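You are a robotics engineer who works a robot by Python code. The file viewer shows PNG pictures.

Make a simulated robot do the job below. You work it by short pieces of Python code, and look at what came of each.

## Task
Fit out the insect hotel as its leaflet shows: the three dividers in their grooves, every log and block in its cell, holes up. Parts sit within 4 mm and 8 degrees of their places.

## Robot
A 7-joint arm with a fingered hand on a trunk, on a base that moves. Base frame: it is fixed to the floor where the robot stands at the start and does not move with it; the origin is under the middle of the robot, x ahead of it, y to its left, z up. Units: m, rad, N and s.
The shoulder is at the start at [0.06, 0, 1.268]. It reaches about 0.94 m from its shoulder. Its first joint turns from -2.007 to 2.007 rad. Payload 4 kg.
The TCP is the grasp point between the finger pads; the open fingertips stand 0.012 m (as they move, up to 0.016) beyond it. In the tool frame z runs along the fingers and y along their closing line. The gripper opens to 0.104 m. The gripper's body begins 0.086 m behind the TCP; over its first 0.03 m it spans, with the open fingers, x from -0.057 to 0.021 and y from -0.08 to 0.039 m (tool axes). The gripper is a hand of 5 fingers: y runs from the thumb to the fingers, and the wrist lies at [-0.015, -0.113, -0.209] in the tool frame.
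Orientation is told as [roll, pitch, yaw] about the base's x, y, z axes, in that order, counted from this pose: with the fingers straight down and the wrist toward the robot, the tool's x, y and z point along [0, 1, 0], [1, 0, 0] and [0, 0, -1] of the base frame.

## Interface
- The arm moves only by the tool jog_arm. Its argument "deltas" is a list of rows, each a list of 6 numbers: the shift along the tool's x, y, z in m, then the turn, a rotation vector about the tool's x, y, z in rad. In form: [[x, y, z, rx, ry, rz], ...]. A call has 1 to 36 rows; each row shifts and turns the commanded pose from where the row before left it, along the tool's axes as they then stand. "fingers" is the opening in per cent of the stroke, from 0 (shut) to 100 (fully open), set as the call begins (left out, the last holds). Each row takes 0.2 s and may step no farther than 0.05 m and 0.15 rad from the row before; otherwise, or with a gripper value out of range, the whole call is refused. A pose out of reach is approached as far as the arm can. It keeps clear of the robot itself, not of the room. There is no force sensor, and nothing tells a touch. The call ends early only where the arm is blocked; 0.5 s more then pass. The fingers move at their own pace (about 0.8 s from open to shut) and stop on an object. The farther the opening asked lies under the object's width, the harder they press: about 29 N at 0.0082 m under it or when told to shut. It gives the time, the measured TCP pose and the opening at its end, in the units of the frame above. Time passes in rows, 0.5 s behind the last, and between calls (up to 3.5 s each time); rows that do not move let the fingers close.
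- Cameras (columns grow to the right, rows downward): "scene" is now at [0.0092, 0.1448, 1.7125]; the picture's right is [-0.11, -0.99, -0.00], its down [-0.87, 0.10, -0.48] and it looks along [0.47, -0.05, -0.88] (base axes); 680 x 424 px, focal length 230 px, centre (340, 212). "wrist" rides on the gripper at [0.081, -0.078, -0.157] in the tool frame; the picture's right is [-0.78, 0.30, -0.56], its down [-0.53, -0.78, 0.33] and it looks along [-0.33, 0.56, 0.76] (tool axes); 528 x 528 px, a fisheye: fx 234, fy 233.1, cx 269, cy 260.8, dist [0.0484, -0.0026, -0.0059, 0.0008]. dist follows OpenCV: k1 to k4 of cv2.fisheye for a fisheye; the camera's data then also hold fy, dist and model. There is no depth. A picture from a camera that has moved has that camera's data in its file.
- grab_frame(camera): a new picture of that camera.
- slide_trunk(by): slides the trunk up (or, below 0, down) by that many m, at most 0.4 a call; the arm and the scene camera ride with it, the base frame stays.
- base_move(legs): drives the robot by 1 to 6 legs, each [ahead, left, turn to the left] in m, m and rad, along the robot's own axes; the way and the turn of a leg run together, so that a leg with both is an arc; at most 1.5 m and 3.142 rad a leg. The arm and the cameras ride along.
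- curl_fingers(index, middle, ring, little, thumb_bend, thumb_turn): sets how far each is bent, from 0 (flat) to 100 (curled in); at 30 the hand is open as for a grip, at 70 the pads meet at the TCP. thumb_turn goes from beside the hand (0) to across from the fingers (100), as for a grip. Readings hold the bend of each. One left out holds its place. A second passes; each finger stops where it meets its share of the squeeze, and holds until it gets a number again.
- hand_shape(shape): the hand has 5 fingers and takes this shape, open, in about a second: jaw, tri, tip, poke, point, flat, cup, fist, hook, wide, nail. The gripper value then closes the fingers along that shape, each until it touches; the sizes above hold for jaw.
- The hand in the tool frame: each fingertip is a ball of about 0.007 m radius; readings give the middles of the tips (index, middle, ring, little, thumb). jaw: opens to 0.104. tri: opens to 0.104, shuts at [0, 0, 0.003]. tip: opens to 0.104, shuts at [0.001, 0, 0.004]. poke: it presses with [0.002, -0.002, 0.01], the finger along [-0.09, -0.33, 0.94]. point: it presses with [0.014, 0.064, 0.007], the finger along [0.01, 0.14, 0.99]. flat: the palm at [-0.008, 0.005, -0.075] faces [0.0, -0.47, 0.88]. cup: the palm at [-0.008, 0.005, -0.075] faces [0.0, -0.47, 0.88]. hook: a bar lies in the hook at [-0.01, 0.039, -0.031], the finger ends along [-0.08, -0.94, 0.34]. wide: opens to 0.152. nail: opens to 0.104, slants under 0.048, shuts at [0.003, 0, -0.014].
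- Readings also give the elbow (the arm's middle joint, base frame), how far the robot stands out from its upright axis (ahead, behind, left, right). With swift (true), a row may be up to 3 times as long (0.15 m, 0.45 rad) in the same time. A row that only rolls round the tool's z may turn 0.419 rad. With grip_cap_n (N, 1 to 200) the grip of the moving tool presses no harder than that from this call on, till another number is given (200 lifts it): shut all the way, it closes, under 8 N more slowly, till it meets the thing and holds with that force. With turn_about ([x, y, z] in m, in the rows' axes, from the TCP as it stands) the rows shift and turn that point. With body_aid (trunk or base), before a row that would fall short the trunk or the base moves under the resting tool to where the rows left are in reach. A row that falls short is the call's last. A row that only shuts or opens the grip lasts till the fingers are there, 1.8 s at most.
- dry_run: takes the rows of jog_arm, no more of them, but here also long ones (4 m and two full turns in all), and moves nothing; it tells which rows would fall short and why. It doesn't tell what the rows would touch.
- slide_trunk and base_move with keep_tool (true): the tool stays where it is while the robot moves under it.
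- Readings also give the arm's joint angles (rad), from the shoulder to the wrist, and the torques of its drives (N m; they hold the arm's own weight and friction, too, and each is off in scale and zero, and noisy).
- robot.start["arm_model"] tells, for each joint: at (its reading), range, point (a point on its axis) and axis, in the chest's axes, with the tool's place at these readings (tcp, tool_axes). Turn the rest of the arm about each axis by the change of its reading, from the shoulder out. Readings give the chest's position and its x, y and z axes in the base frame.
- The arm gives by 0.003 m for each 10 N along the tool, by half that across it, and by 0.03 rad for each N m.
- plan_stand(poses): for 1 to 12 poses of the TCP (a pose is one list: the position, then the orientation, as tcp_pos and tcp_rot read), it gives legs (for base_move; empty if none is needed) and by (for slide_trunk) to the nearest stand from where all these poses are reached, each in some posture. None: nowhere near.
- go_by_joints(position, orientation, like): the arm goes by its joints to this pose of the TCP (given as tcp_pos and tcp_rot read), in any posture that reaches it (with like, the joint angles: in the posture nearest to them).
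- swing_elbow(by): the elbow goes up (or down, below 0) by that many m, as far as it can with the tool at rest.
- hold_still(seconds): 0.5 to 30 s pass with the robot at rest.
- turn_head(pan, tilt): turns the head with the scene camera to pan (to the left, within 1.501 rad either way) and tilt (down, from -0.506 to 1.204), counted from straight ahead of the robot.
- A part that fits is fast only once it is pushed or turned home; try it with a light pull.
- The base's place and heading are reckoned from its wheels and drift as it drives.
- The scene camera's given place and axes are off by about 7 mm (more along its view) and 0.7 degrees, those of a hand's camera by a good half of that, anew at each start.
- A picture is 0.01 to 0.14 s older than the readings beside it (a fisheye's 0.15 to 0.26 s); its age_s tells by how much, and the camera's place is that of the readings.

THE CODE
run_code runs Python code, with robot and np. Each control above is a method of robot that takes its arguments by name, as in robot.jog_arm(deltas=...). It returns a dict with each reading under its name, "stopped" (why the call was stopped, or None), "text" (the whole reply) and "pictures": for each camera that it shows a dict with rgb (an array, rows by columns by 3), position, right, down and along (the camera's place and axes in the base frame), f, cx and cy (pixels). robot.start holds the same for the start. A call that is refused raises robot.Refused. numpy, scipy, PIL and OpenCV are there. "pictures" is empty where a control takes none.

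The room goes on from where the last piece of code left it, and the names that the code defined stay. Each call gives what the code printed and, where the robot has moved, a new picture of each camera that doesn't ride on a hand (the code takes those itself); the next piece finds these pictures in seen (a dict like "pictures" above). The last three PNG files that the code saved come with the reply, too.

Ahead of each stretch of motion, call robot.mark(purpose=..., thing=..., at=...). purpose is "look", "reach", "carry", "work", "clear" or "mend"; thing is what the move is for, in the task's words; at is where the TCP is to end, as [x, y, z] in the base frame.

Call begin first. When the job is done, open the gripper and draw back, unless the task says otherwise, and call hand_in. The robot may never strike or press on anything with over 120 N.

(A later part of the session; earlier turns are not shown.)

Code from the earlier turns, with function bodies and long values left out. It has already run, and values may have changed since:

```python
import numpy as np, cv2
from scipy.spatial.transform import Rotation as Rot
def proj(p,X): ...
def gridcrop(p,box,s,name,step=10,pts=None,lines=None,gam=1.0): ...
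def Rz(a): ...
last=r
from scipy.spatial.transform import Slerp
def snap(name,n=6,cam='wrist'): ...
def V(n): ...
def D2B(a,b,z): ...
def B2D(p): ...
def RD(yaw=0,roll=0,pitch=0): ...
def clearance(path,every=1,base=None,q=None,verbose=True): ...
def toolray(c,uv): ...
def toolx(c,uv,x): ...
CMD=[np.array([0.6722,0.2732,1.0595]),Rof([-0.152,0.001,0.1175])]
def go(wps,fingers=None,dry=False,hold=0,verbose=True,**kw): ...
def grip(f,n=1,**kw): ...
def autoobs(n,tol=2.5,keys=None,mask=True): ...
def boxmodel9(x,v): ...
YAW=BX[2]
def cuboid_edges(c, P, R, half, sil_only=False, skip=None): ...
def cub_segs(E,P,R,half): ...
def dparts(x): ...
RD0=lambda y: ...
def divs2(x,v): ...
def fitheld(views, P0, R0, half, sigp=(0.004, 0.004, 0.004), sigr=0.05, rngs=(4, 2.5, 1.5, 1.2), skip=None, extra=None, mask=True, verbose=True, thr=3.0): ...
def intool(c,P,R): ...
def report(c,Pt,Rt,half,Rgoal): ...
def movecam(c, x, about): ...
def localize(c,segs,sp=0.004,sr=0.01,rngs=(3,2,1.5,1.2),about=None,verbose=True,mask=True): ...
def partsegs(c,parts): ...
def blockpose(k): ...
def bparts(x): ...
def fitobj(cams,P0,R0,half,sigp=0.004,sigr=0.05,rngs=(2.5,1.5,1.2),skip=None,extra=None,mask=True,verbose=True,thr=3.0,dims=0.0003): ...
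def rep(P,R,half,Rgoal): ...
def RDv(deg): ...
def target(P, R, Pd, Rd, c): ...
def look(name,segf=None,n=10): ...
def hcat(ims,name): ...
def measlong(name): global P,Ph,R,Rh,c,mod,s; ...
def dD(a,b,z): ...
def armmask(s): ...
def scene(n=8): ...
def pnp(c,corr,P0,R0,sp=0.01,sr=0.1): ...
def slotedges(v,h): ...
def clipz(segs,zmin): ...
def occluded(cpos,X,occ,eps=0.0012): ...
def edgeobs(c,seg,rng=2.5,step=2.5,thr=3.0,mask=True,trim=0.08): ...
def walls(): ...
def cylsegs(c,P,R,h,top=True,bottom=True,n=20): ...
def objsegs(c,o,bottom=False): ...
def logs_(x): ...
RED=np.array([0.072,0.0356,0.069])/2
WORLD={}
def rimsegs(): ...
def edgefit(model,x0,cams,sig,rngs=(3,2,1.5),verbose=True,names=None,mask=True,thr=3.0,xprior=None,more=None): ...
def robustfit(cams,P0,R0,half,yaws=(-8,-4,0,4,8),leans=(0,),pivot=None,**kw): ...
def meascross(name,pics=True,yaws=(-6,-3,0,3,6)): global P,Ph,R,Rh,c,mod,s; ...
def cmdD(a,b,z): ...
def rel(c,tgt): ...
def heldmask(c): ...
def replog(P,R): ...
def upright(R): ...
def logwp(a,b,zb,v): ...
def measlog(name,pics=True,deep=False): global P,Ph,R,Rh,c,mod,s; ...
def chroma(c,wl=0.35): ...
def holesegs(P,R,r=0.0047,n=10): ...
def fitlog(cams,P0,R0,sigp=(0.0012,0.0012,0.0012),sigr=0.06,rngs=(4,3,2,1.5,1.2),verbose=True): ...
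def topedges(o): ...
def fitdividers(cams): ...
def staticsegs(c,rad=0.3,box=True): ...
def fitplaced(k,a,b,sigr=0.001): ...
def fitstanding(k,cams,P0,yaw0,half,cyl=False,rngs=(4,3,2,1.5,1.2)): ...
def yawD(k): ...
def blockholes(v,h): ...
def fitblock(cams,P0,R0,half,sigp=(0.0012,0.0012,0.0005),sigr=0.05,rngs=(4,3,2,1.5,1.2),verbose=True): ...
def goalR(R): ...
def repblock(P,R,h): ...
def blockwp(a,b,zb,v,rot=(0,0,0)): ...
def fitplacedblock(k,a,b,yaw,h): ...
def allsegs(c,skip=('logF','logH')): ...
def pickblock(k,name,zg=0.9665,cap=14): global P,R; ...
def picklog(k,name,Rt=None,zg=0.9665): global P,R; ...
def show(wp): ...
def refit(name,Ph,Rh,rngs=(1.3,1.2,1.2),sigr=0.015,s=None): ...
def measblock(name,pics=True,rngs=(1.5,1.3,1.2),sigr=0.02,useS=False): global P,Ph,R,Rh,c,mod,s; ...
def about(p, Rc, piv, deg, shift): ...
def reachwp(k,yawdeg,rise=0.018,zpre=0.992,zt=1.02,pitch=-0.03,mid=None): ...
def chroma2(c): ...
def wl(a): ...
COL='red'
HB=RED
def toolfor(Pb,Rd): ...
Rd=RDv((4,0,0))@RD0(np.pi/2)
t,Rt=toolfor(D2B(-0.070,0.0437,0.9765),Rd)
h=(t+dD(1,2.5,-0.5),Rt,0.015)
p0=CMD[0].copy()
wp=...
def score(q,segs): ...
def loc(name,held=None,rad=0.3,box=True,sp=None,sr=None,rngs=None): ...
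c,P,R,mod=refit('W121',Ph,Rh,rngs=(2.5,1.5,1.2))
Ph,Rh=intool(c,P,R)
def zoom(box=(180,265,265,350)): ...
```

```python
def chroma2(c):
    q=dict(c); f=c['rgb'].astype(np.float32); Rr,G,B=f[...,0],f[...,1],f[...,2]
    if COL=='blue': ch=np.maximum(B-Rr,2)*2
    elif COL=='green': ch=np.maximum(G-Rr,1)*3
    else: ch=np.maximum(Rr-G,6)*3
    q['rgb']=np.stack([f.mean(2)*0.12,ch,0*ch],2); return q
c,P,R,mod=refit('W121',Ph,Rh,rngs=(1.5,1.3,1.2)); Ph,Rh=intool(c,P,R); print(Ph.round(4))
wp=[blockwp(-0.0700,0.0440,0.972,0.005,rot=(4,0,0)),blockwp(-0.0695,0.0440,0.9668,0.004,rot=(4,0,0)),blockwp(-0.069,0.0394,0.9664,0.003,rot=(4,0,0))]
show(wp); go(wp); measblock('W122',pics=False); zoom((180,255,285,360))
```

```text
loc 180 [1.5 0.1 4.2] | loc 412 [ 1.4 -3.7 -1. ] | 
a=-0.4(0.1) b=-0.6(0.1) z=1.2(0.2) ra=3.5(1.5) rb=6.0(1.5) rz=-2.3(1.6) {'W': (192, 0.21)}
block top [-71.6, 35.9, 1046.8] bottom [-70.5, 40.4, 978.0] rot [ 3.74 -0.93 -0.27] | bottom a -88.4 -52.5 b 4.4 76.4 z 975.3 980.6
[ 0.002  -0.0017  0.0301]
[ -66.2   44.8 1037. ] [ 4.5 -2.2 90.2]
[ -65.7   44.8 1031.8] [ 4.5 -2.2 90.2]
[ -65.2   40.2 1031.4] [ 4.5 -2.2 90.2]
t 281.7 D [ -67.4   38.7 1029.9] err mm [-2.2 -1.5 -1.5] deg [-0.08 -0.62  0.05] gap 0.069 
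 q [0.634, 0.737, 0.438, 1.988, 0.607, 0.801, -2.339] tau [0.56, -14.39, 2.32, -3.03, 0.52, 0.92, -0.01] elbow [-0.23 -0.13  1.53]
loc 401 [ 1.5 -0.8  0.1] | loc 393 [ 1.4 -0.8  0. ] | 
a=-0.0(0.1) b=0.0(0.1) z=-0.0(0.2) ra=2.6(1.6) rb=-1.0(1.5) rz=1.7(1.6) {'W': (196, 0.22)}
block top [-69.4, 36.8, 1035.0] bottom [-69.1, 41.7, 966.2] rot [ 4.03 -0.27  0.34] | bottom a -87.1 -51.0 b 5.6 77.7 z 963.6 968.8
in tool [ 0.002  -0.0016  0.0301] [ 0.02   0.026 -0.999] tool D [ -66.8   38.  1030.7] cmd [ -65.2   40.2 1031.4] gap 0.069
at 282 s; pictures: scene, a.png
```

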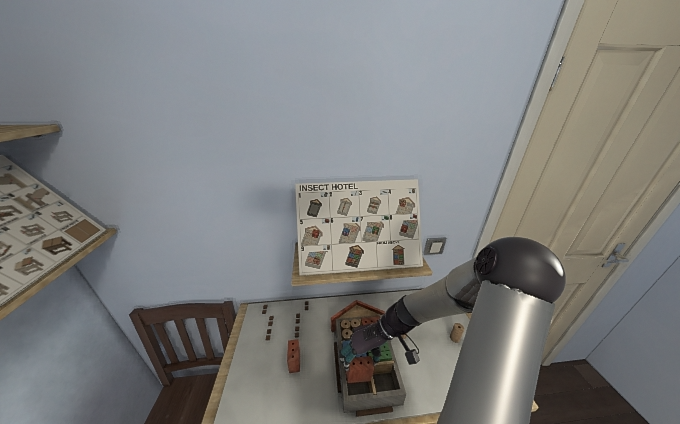

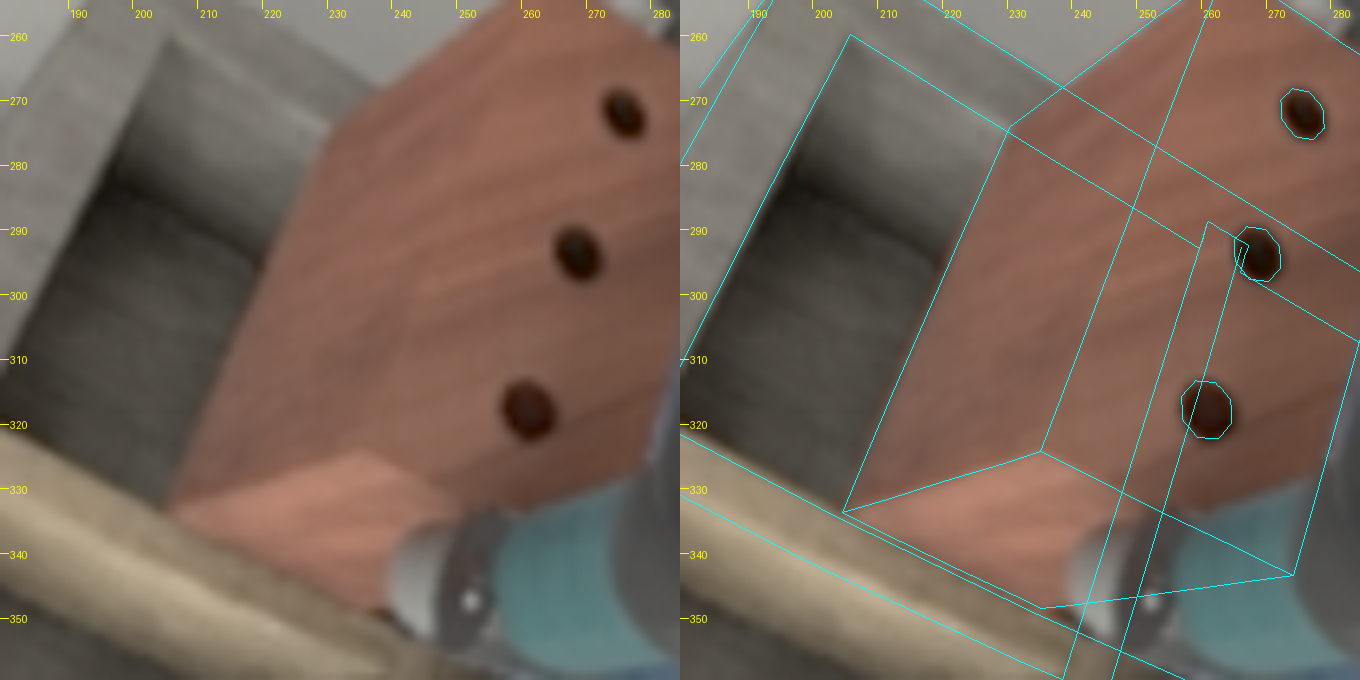

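```python
go([(CMD[0]+dD(0.2,-2.2,0),CMD[1],0.003)]); measblock('W123',pics=False); zoom((180,255,285,360))
```

```text
t 282.4 D [ -66.    37.  1031.4] err mm [-1.  -0.9 -0. ] deg [ 0.04 -0.62  0.05] gap 0.0691 
 q [0.635, 0.738, 0.436, 1.983, 0.606, 0.806, -2.337] tau [1.08, -14.69, 1.81, -3.44, 0.35, 0.63, -0.09] elbow [-0.23 -0.14  1.53]
loc 375 [ 0.7 -0.9 -0.9] | loc 385 [ 0.7 -0.8 -0.9] | 
a=0.3(0.1) b=0.2(0.1) z=-0.3(0.2) ra=7.7(1.5) rb=9.6(1.5) rz=-0.2(1.6) {'W': (194, 0.21)}
block top [-68.4, 35.4, 1034.8] bottom [-69.0, 40.8, 966.0] rot [4.48 0.41 0.29] | bottom a -86.9 -51.0 b 4.8 76.8 z 963.0 968.9
in tool [ 0.002  -0.0012  0.0304] [ 0.011  0.019 -1.   ] tool D [ -66.1   36.4 1030.7] cmd [ -65.    38.  1031.4] gap 0.0691
at 282 s; pictures: scene, a.png
```

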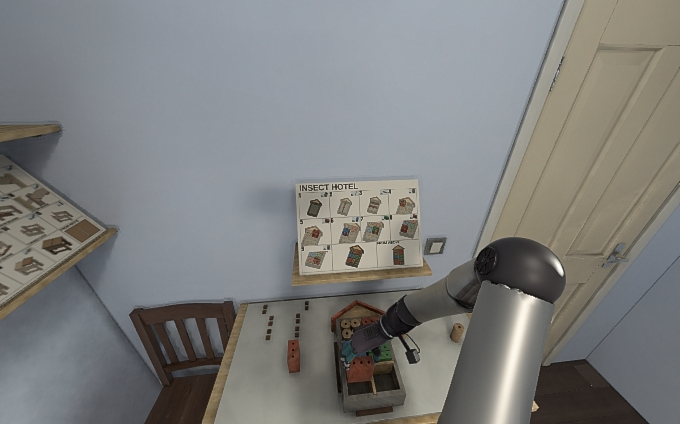

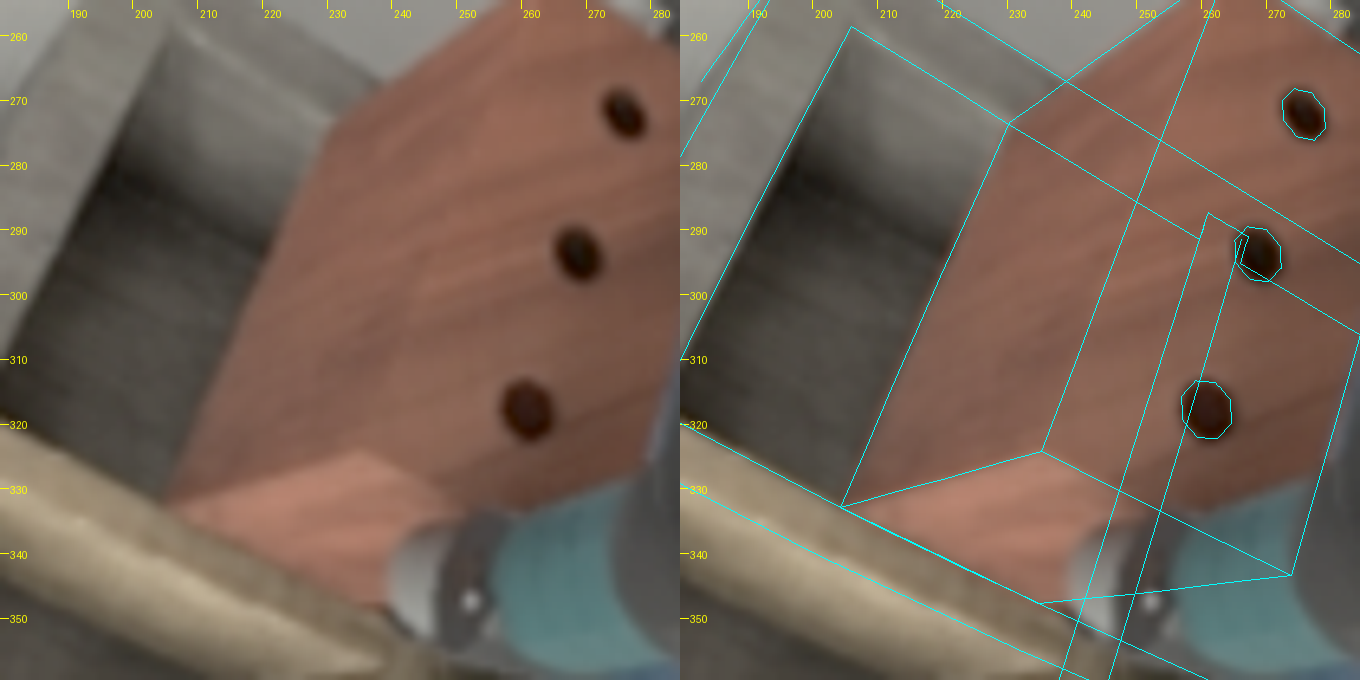

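```python
Ph0=Ph.copy(); Rh0=Rh.copy()
go([(CMD[0]+dD(0,0,-5.0),CMD[1],0.004)],verbose=False); measblock('W124',pics=False)
d=np.degrees(np.linalg.norm(Rot.from_matrix(Rh@Rh0.T).as_rotvec())); print(d,(Ph-Ph0)*1e3)
zoom((180,255,285,360))
if d<1.5 and abs(Ph[2]-Ph0[2])<0.0012:
    wp=[blockwp(-0.068,0.0418,0.952,0.004),blockwp(-0.0655,0.0420,0.933,0.007)]
    show(wp); go(wp); measblock('W125',sigr=0.008)
```

```text
loc 397 [ 0.2 -1.9  1.3] | loc 396 [ 0.4 -1.7  0.8] | 
a=-0.1(0.1) b=-0.0(0.1) z=0.2(0.2) ra=-0.6(2.6) rb=-0.7(1.5) rz=-1.7(1.8) {'W': (181, 0.27)}
block top [-69.1, 34.7, 1033.0] bottom [-69.3, 40.4, 964.2] rot [4.78 0.16 0.13] | bottom a -87.1 -51.4 b 4.5 76.4 z 961.2 967.3
in tool [ 0.0021 -0.0012  0.0302] [ 0.012  0.019 -1.   ] tool D [ -66.6   35.7 1028.8] cmd [ -65.    38.  1026.4] gap 0.0691
0.11279156896648686 [ 0.09535377 -0.00508948 -0.23219484]
[ -63.9   44.7 1014.4] [ 0.6  1.5 90.1]
[-61.4  44.9 995.4] [ 0.6  1.5 90.1]
t 285.2 D [-63.1  44.7 995. ] err mm [-1.7 -0.2 -0.4] deg [ 0.06 -0.3  -0.12] gap 0.0691 
 q [0.541, 0.801, 0.394, 1.979, 0.599, 0.677, -2.321] tau [0.65, -15.15, 2.86, -2.15, 0.55, 0.67, -0.06] elbow [-0.2  -0.13  1.51]
loc 369 [ 0.7 -2.3  1.2] | loc 353 [ 0.6 -3.   1.4] | 
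a=0.2(0.1) b=0.3(0.1) z=-0.7(0.3) ra=-2.4(3.1) rb=-12.4(1.7) rz=3.2(1.9) {'W': (173, 0.21)}
block top [-64.7, 41.9, 1000.4] bottom [-64.2, 41.7, 931.4] rot [-0.17 -0.4   0.03] | bottom a -82.0 -46.4 b 5.7 77.7 z 931.2 931.6
in tool [ 0.0015 -0.001   0.0309] [ 0.024  0.022 -0.999] tool D [-62.4  42.2 996.7] cmd [-61.4  44.9 995.4] gap 0.0691
at 285 s; pictures: scene, a.png
```

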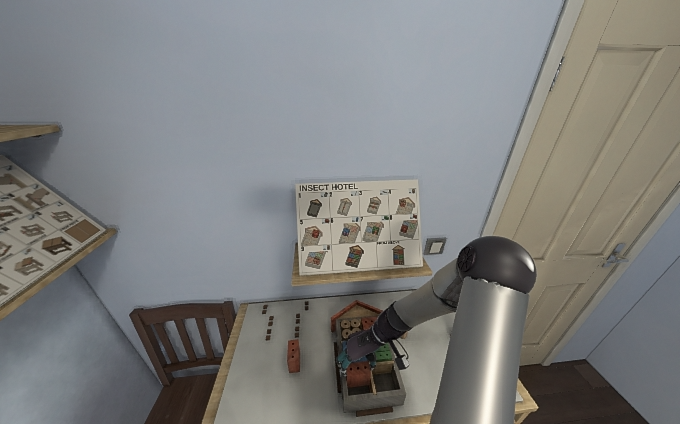

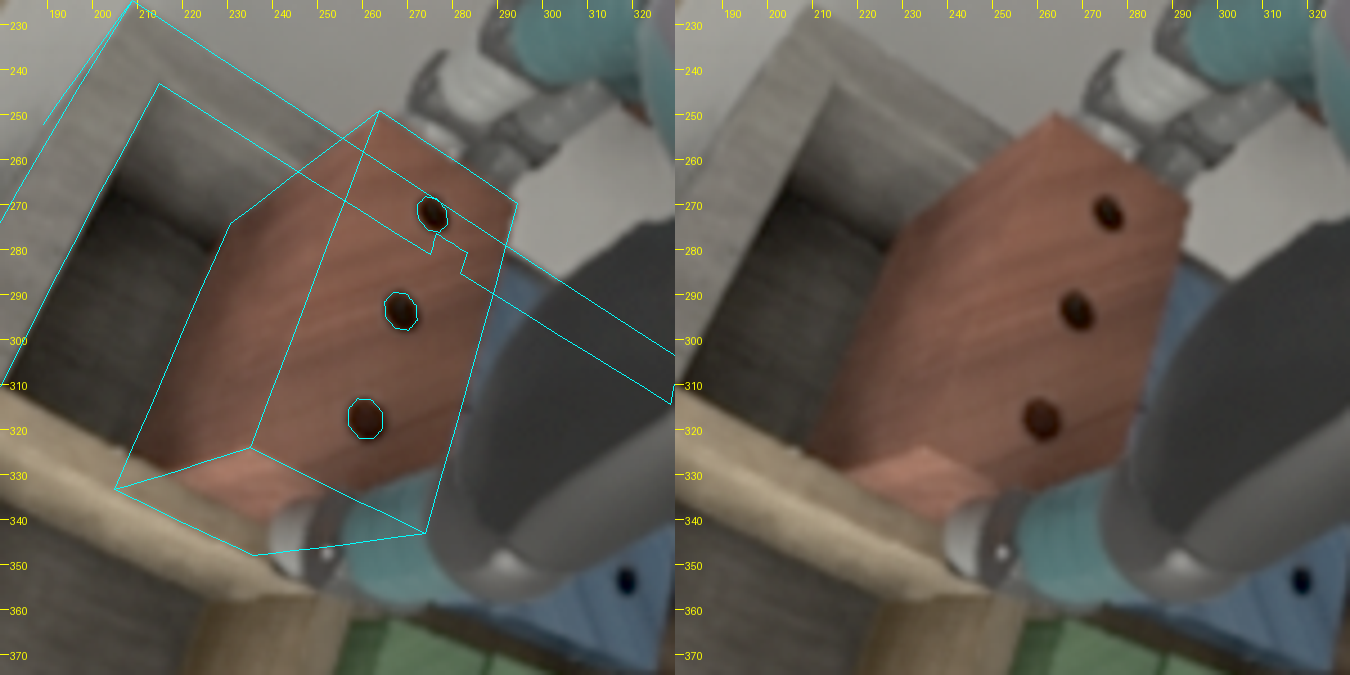

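```python
go([(CMD[0]+dD(1.5,-1.0,-13.0),CMD[1],0.005)])
robot.mark(purpose='clear',thing='red block',at=[float(v) for v in CMD[0]+[0,0,0.025]])
grip(79)
snap('W126',8); c=loc('W126'); m=fitplacedblock('R3',-0.0634,0.0407,np.pi/2,RED)
hcat([gridcrop(c,(180,205,340,375),4,'t.png',gam=.6,lines=m+rimsegs()),gridcrop(c,(180,205,340,375),4,'t.png',gam=.6)],'a.png')
o=WORLD['r1']; print(B2D(o[0]),yawD('r1'))
for lean in (0,-5,-8):
    Rg=RDv((0,lean,0))@RD(np.radians(92.5),0,-0.03)
    wp=[(CMD[0]+[0,0,0.024],CMD[1],0.02),(np.r_[o[0][:2],1.006]+dD(-12,-15,0),Rg),(np.r_[o[0][:2],0.99],Rg,0.015)]
    q=clearance(go(wp,dry=True))
```

```text
t 286.3 D [-61.8  43.1 982.9] err mm [-1.8 -0.8  0.5] deg [-0.   -0.19  0.  ] gap 0.0692 
 q [0.545, 0.841, 0.393, 1.963, 0.595, 0.66, -2.337] tau [0.99, -15.53, 2.33, -2.62, 0.33, 0.51, -0.08] elbow [-0.19 -0.13  1.5 ]
t 287.7 gap 0.084 bend [38.0, 38.0, 96.0, 98.0, 37.0, 99.0] tips [[0.0082, 0.0483, 0.004], [-0.0089, 0.048, 0.0043], [0.0, -0.0488, 0.0037]] D [-61.5  42.6 981.3] None
loc 346 [ 0.9 -2.   0.8] | loc 345 [ 0.9 -2.   0.8] | 
R3 block top [-63.4, 39.6, 979.8] bottom [-62.5, 39.5, 910.9] rot [-0.06 -0.7  -0.36] | bottom a -80.5 -44.5 b 3.4 75.6 z 910.6 911.1
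[0.03062674 0.24577271 0.933     ] 0.04264201739734652
9 every row is in reach
{'shelf': (0.014, 8, 0), 'leaf': (0.037, 8, 0)} ik err 0.0 q end [ 0.04  0.97  0.41  1.6   0.62  0.6  -1.95] elbow D [-0.13 -0.01  1.47]
9 every row is in reach
{'shelf': (0.032, 8, 0), 'leaf': (0.055, 8, 0)} ik err 0.0 q end [ 0.07  0.95  0.45  1.67  0.66  0.49 -2.05] elbow D [-0.13 -0.01  1.47]
9 every row is in reach
{'shelf': (0.042, 8, 1)} ik err 0.0 q end [ 0.1   0.95  0.49  1.71  0.68  0.42 -2.11] elbow D [-0.13 -0.02  1.47]
at 288 s; pictures: scene, a.png
```

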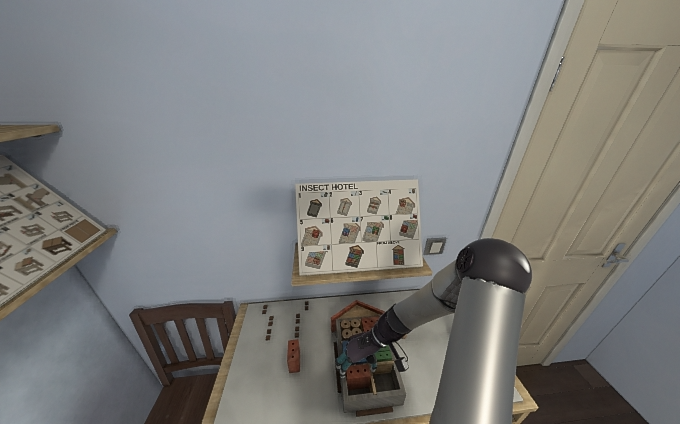

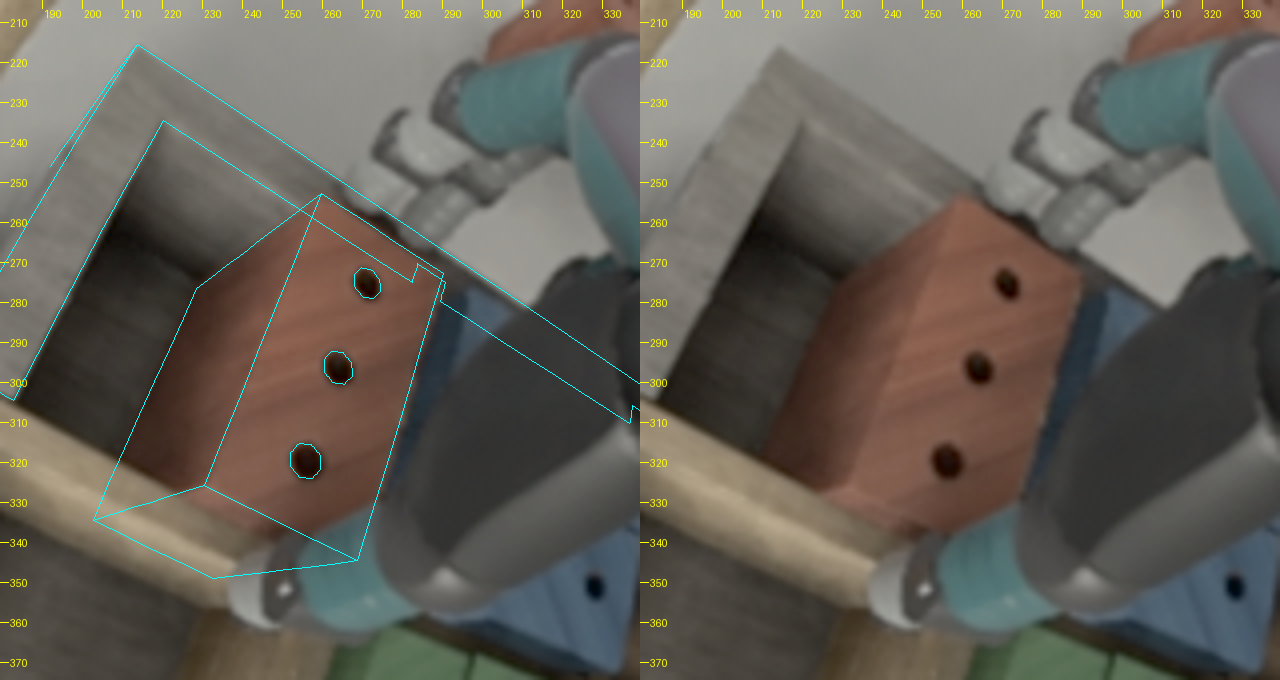

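```python
WORLD['R3']=(D2B(-0.0632,0.0403,0.9445),RD0(np.pi/2),RED)
go([(CMD[0]+dD(0,0,24),CMD[1],0.02)],verbose=False)
Rg=RDv((0,-5,0))@RD(np.radians(92.5),0,-0.03)
wp=[(np.r_[o[0][:2],1.006]+dD(-12,-15,0),Rg),(np.r_[o[0][:2],0.99],Rg,0.015)]
robot.mark(purpose='reach',thing='red block',at=[float(v) for v in np.r_[o[0][:2],0.9665]])
go(wp,fingers=50)
snap('W127',8); c=loc('W127',rad=0.35)
print((B2D(c['tt'])*1e3).round(1))
gridcrop(c,(100,180,400,480),3.3,'a.png',gam=.7,lines=staticsegs(c))
```

```text
t 291.5 D [ 29.1 243.9 990.9] err mm [-1.5 -1.9  0.9] deg [ 0.01 -0.33 -0.03] gap 0.0513 
 q [0.082, 0.941, 0.461, 1.689, 0.67, 0.475, -2.066] tau [0.55, -18.83, 3.73, -3.48, 0.43, 0.39, -0.07] elbow [-0.13 -0.02  1.47]
loc 144 [ 0.5 -2.  -0.8] | loc 152 [ 0.4 -2.  -0.8] | 
[ 28.9 241.5 990. ]
at 291 s; pictures: scene, a.png
```

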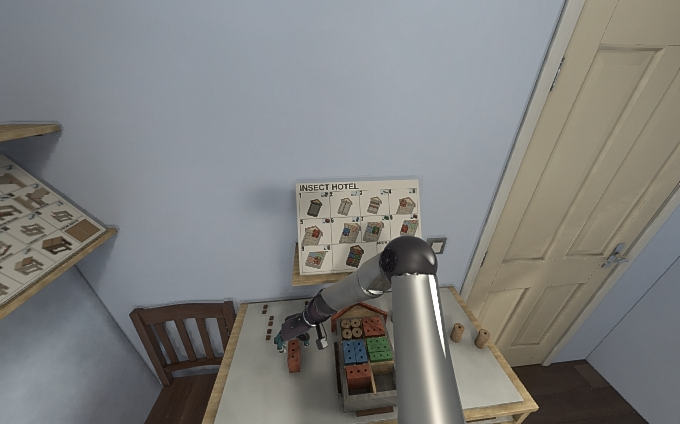

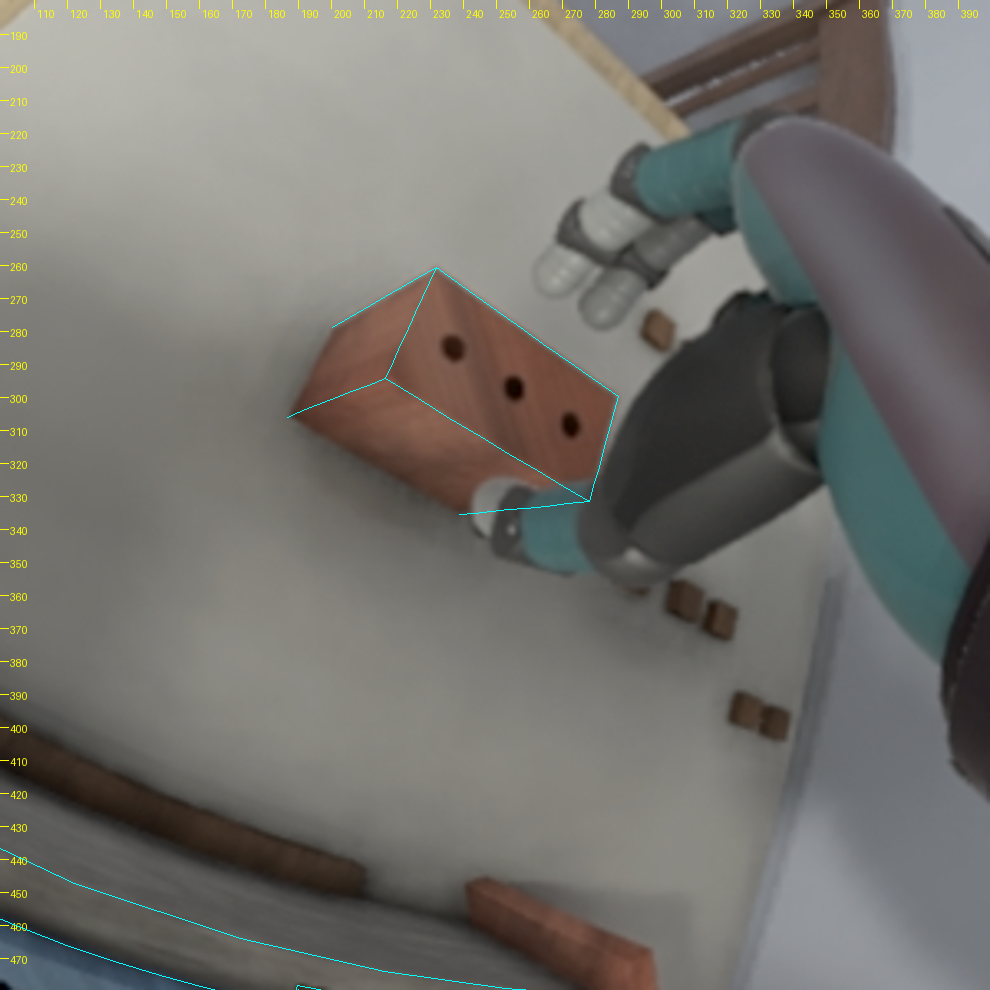

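```python
pickblock('r1','W128')
assert 0.027<last['finger_gap']<0.035 and abs(Ph[0])<0.004
p0=CMD[0].copy()
Rd=RDv((-4,0,0))@RD0(-np.pi/2)
t,Rt=toolfor(D2B(-0.104,0.038,0.976),Rd); h=(t+dD(1,3,-0.3),Rt,0.015)
Rm=Slerp([0,1],Rot.from_matrix([CMD[1],Rt]))([0.12,0.6]).as_matrix()
wp=[(p0+dD(-2,0,18),CMD[1],0.02),(p0+dD(-35,-3,68),Rm[0]),(D2B(-0.075,0.19,1.056),Rm[1]),(h[0]+dD(-1,55,9),h[1]),h]
show(wp); assert np.linalg.norm(B2D(h[0])-[-0.104,0.045,1.044])<0.012
q=clearance(go(wp,dry=True))
q=clearance([(h[0]+dD(4,-4,-50),RDv((4,0,0))@h[1])],q=q)
```

```text
block at [ 31.2 246.5 932. ] was [ 30.6 245.8 933. ]
t 294.3 gap 0.0325 bend [59.0, 59.0, 97.0, 98.0, 57.0, 100.0] tips [[0.0095, 0.0219, 0.0039], [-0.0092, 0.0221, 0.0034], [0.0, -0.024, 0.0035]] D [ 32.7 249.5 966.4] None
loc 81 [ 1.4 -0.9 -1. ] | loc 142 [ 0.6 -2.3  1. ] | 
a=0.2(0.1) b=-0.1(0.1) z=-0.1(0.2) ra=3.9(1.6) rb=3.6(1.8) rz=0.7(2.3) {'W': (167, 0.17)}
block top [31.4, 246.4, 966.4] bottom [31.2, 246.7, 897.4] rot [0.25 0.18 2.57] | bottom a -5.6 67.9 b 227.3 266.1 z 897.2 897.6
true tool [ 32.4 246.9 967.3] in tool [ 0.0045 -0.0012  0.0351]
Traceback (most recent call last):
  File "code158", line 2, in <module>
    assert 0.027<last['finger_gap']<0.035 and abs(Ph[0])<0.004
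           ^^^^^^^^^^^^^^^^^^^^^^^^^^^^^^^^^^^^^^^^^^^^^^^^^^^
AssertionError
at 294 s; pictures: scene
```

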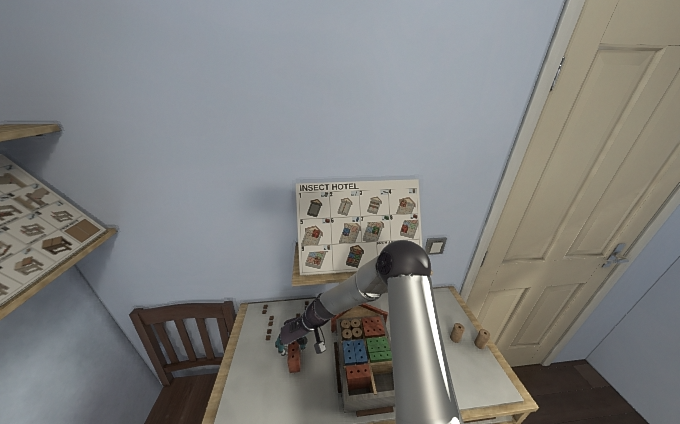

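```python
p0=CMD[0].copy()
Rd=RDv((-4,0,0))@RD0(-np.pi/2)
t,Rt=toolfor(D2B(-0.104,0.038,0.976),Rd); h=(t+dD(1,3,-0.3),Rt,0.015)
Rm=Slerp([0,1],Rot.from_matrix([CMD[1],Rt]))([0.12,0.6]).as_matrix()
wp=[(p0+dD(-2,0,18),CMD[1],0.02),(p0+dD(-35,-3,68),Rm[0]),(D2B(-0.075,0.19,1.056),Rm[1]),(h[0]+dD(-1,55,9),h[1]),h]
show(wp); assert np.linalg.norm(B2D(h[0])-[-0.104,0.045,1.044])<0.012
q=clearance(go(wp,dry=True))
q=clearance([(h[0]+dD(4,-4,-50),RDv((4,0,0))@h[1])],q=q)
```

```text
[ 30.9 251.1 984.5] [-4.  -3.9 92.5]
[  -2.1  248.1 1034.5] [-4.9 -3.3 81.3]
[ -75.  190. 1056.] [-7.9 -1.1 36.8]
[-103.5   99.9 1054.5] [-9.6  0.6 -0.3]
[-102.5   44.9 1045.5] [-9.6  0.6 -0.3]
20 every row is in reach
{'shelf': (0.031, 0, 0), 'leaf': (0.056, 0, 0)} ik err 0.0 q end [ 0.64  0.65  1.    2.55  0.96 -0.89 -1.02] elbow D [-0.25 -0.12  1.55]
{} ik err 0.0 q end [ 0.65  0.91  0.85  2.52  0.65 -1.   -0.93] elbow D [-0.19 -0.16  1.48]
at 294 s; pictures: scene
```

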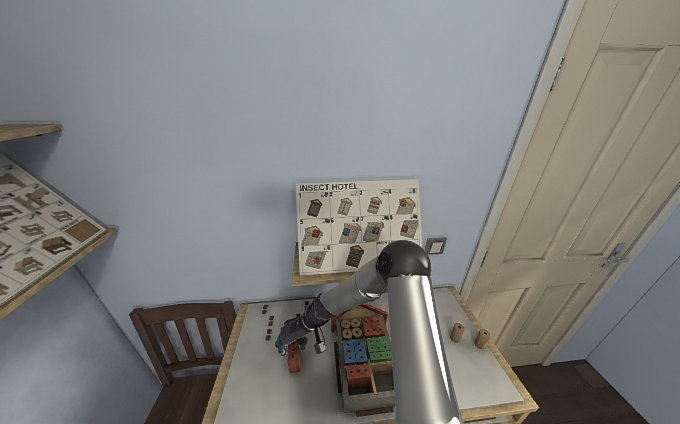

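```python
robot.mark(purpose='carry',thing='red block',at=[float(v) for v in D2B(-0.0998,0.042,0.995)])
go(wp)
measblock('W129',rngs=(3,2,1.5,1.2))
```

```text
t 299.5 D [-103.9   44.7 1045.6] err mm [-1.3 -0.1  0.1] deg [ 0.24 -0.3  -0.02] gap 0.0318 
 q [0.716, 0.731, 1.082, 2.555, 0.956, -0.974, -1.077] tau [-0.38, -10.27, 2.59, -1.96, -0.6, -0.76, 0.06] elbow [-0.24 -0.15  1.53]
loc 163 [ 0.  -1.7 -0.3] | loc 161 [ 0.  -1.6 -0.4] | 
a=-0.3(0.2) b=0.2(0.2) z=0.1(0.2) ra=8.1(2.2) rb=6.2(1.8) rz=6.0(2.5) {'W': (158, 0.23)}
block top [-104.1, 44.3, 1044.0] bottom [-104.1, 40.2, 975.1] rot [-3.44  0.01  0.39] | bottom a -122.2 -86.1 b 4.1 76.2 z 973.0 977.3
in tool [ 0.0049 -0.0016  0.0349] [-0.105  0.025 -0.994] tool D [-103.4   43.2 1044.9] cmd [-102.5   44.9 1045.5] gap 0.0318
at 299 s; pictures: scene, a.png
```

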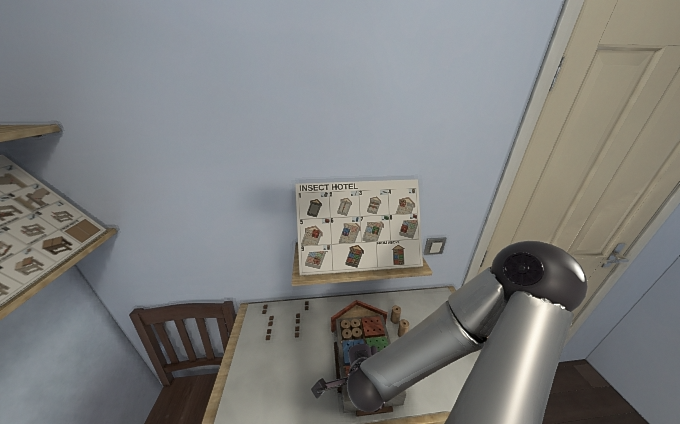

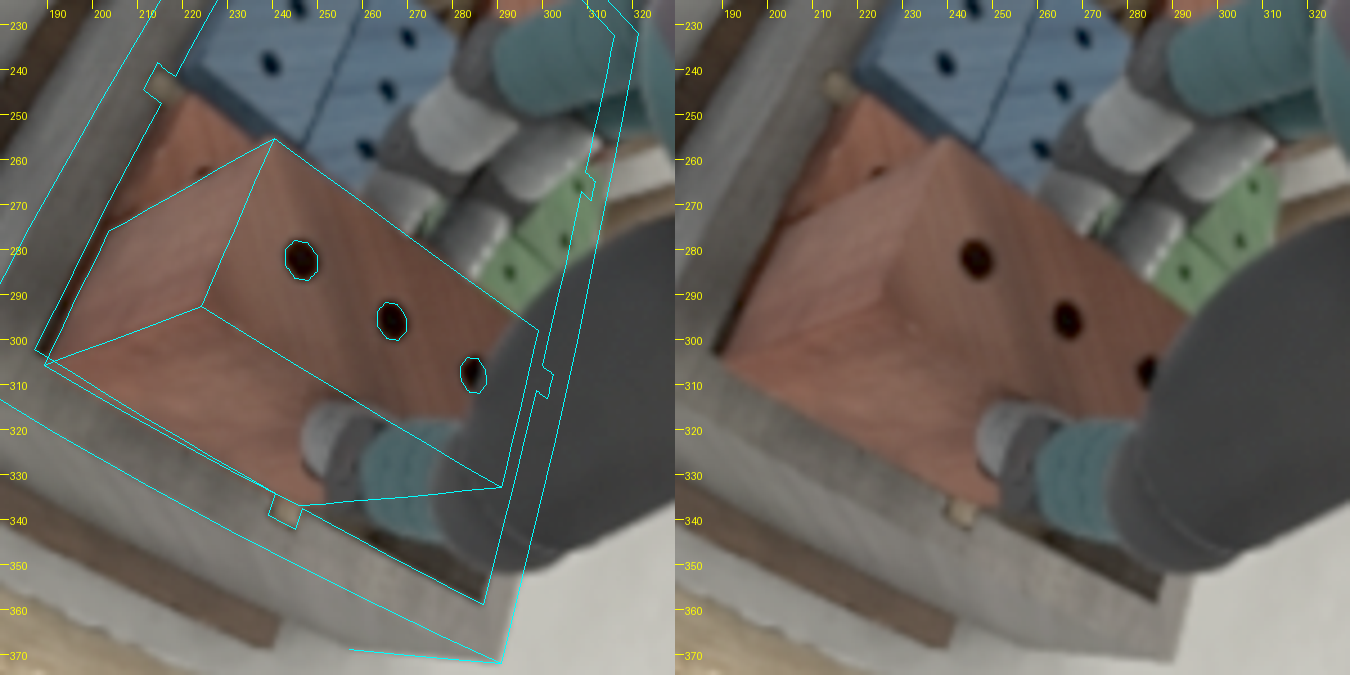

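```python
wp=[blockwp(-0.0987,0.0395,0.9725,0.004,rot=(-3.7,0,0))]
show(wp); go(wp); measblock('W130',pics=False); zoom((178,265,263,350))
```

```text
[ -97.1   44.5 1042.9] [-9.8  0.7 -0.7]
t 300.3 D [-100.    43.5 1042.6] err mm [-2.9 -1.  -0.3] deg [-0.14 -0.15 -0.11] gap 0.0318 
 q [0.705, 0.757, 1.073, 2.538, 0.962, -0.995, -1.093] tau [0.51, -10.71, 3.1, -1.85, -0.61, -0.7, -0.05] elbow [-0.23 -0.15  1.52]
loc 170 [-0.5  0.2 -0.2] | loc 163 [-0.5  0.3 -0.3] | 
a=0.1(0.2) b=-0.0(0.2) z=0.0(0.2) ra=3.1(2.4) rb=5.1(1.9) rz=1.0(2.5) {'W': (169, 0.29)}
block top [-100.1, 44.5, 1041.1] bottom [-100.7, 40.0, 972.2] rot [-3.75  0.46 -0.02] | bottom a -118.5 -82.9 b 4.1 76.0 z 969.7 974.7
in tool [ 0.005  -0.0017  0.0349] [-0.108  0.03  -0.994] tool D [ -99.4   43.4 1041.9] cmd [ -97.1   44.5 1042.9] gap 0.0318
at 300 s; pictures: scene, a.png
```

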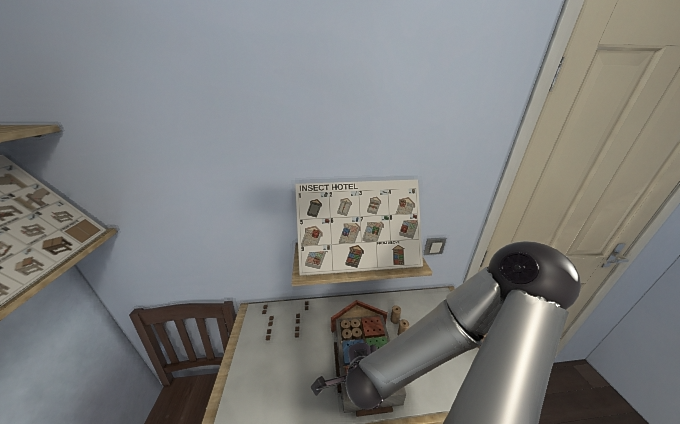

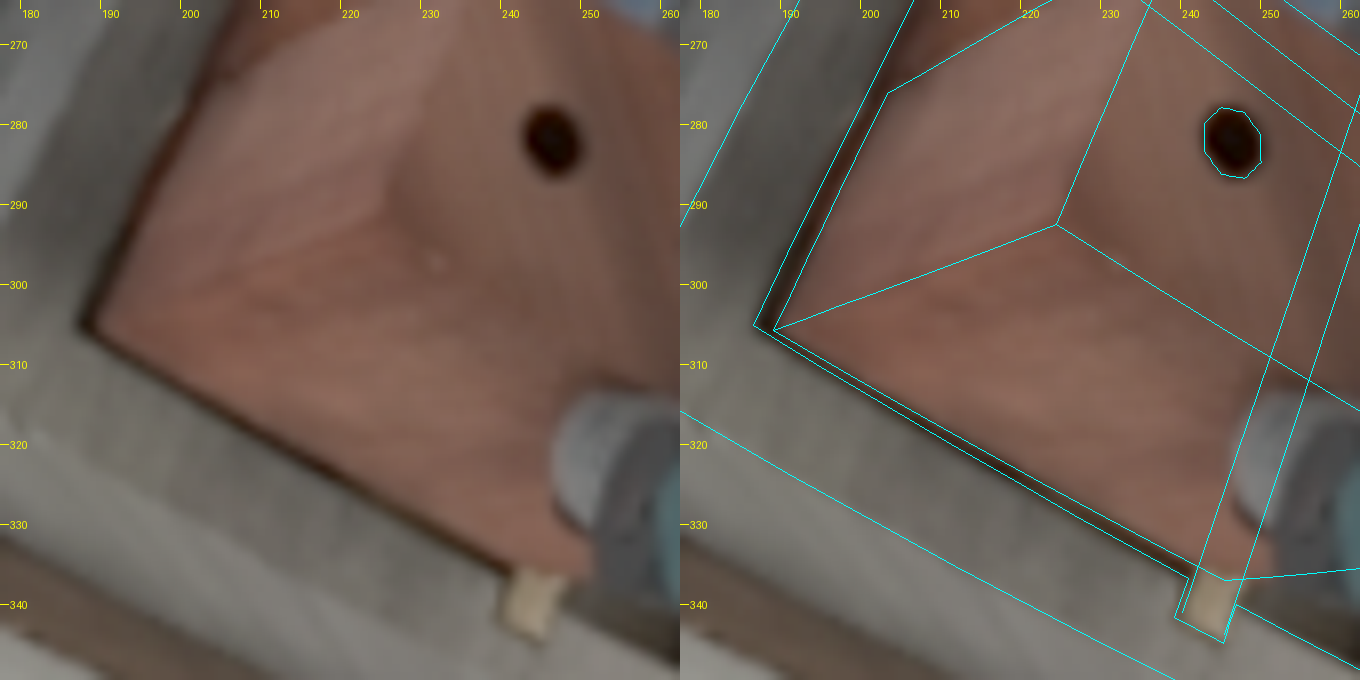

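```python
p0=CMD[0].copy(); R0=CMD[1]
wp=[(p0+dD(1.5,0,-0.3),R0,0.002),(p0+dD(1.5,0.3,-5.3),R0,0.003),(p0+dD(1.5,3.4,-5.6),R0,0.003)]
go(wp); measblock('W131',pics=False); zoom((178,265,263,350))
```

```text
t 301.7 D [ -96.9   46.3 1037.4] err mm [-1.4 -1.6  0.1] deg [-0.14 -0.15 -0.11] gap 0.0302 
 q [0.677, 0.785, 1.051, 2.529, 0.944, -1.018, -1.079] tau [-0.23, -11.81, 3.4, -1.82, -0.6, -0.71, 0.03] elbow [-0.22 -0.15  1.51]
loc 152 [-0.2 -1.2 -0.9] | loc 155 [-0.2 -1.2 -1.2] | 
a=-0.4(0.2) b=0.1(0.2) z=-0.3(0.2) ra=-17.2(2.7) rb=-1.9(2.0) rz=-16.2(2.4) {'W': (149, 0.22)}
block top [-98.4, 46.9, 1034.7] bottom [-99.0, 40.8, 966.0] rot [-5.04  0.45 -0.96] | bottom a -117.4 -80.6 b 4.7 77.0 z 962.7 969.2
in tool [ 0.0045 -0.0022  0.0352] [-0.091  0.029 -0.995] tool D [ -97.3   45.7 1035.8] cmd [ -95.6   47.9 1037.3] gap 0.0302
at 302 s; pictures: scene, a.png
```

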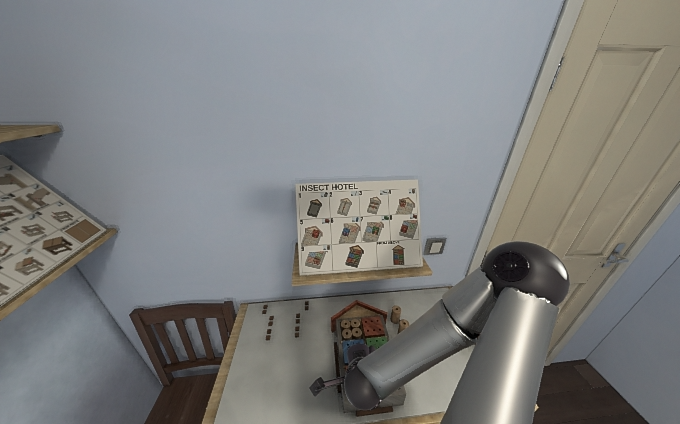

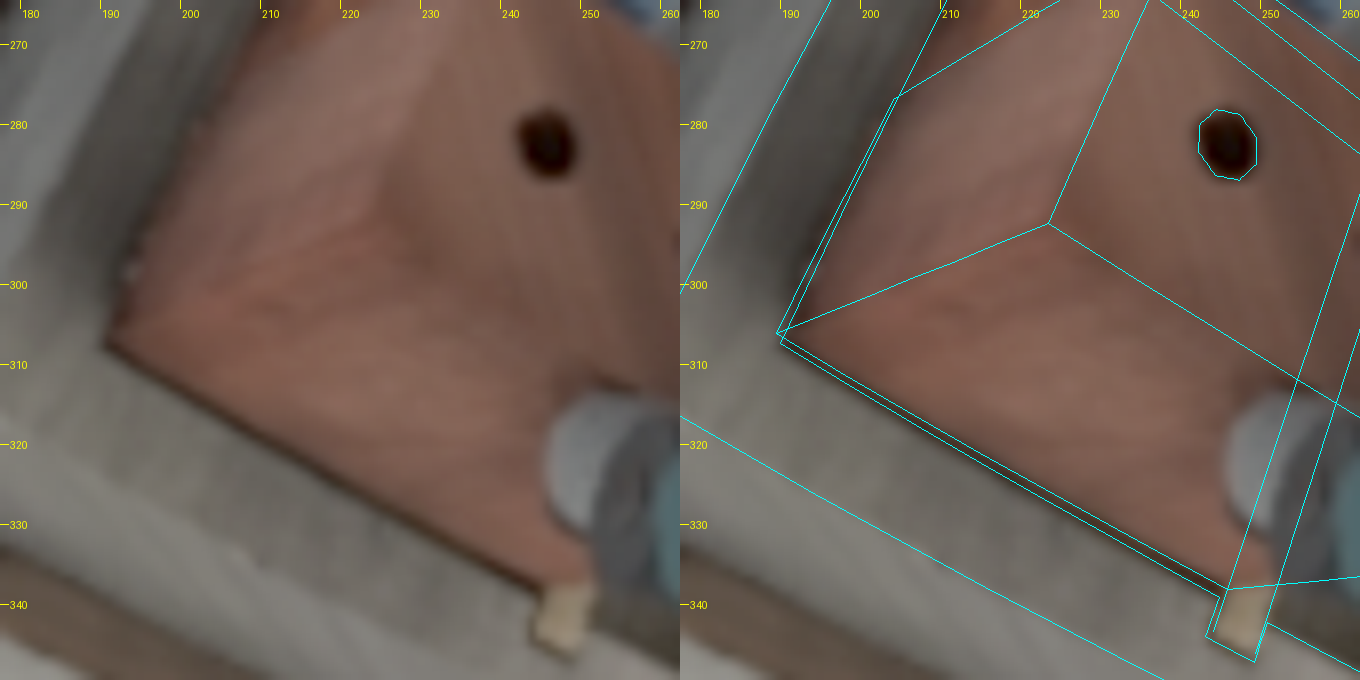

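```python
Ph0=Ph.copy(); Rh0=Rh.copy()
go([(CMD[0]+dD(-0.2,0,-5.0),CMD[1],0.004)],verbose=False); measblock('W132',pics=False,sigr=0.01)
d=np.degrees(np.linalg.norm(Rot.from_matrix(Rh@Rh0.T).as_rotvec())); print(d,(Ph-Ph0)*1e3)
zoom((178,265,263,350))
if d<2 and abs(Ph[2]-Ph0[2])<0.0012:
    wp=[blockwp(-0.0994,0.0398,0.952,0.004,rot=(0,0,-0.4)),blockwp(-0.0998,0.0396,0.938,0.007,rot=(0,0,-0.3))]
    show(wp); go(wp); measblock('W133',sigr=0.008)
```

```text
loc 167 [-0.3 -1.7  0.1] | loc 167 [-0.3 -1.7 -0. ] | 
a=-0.2(0.2) b=-0.0(0.2) z=-0.1(0.2) ra=-3.7(3.5) rb=-3.6(1.8) rz=3.5(2.7) {'W': (148, 0.24)}
block top [-98.4, 47.6, 1031.4] bottom [-98.8, 41.6, 962.7] rot [-5.02  0.26 -0.8 ] | bottom a -117.1 -80.5 b 5.5 77.7 z 959.5 965.9
in tool [ 0.0044 -0.0022  0.0354] [-0.088  0.025 -0.996] tool D [ -97.1   46.5 1032.7] cmd [ -95.8   47.9 1032.3] gap 0.0301
0.357837418961305 [-0.15072868 -0.02462763  0.16592388]
[ -96.7   40.  1021.8] [-4.8  0.4 -0.3]
[ -97.1   39.8 1007.8] [-4.8  0.4 -0.2]
t 304.6 D [ -98.5   39.7 1007.4] err mm [-1.3 -0.1 -0.4] deg [-0.06 -0.19  0.02] gap 0.0301 
 q [0.745, 0.92, 0.948, 2.538, 0.682, -1.005, -0.995] tau [-0.34, -11.73, 2.95, -0.6, -0.62, -0.78, 0.04] elbow [-0.21 -0.18  1.48]
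loc 176 [ 0.2 -1.3  0.3] | loc 175 [ 0.2 -1.3  0.1] | 
a=0.1(0.2) b=-0.1(0.2) z=0.3(0.3) ra=-3.3(4.8) rb=-8.7(5.6) rz=-8.9(3.9) {'W': (111, 0.3)}
block top [-99.4, 39.8, 1006.8] bottom [-98.6, 39.6, 937.8] rot [-0.19 -0.67 -0.68] | bottom a -116.8 -80.4 b 3.4 75.8 z 937.5 938.1
in tool [ 0.0041 -0.0018  0.0352] [-0.084  0.016 -0.996] tool D [ -98.2   38.6 1007.7] cmd [ -97.1   39.8 1007.8] gap 0.0301
at 305 s; pictures: scene, a.png
```

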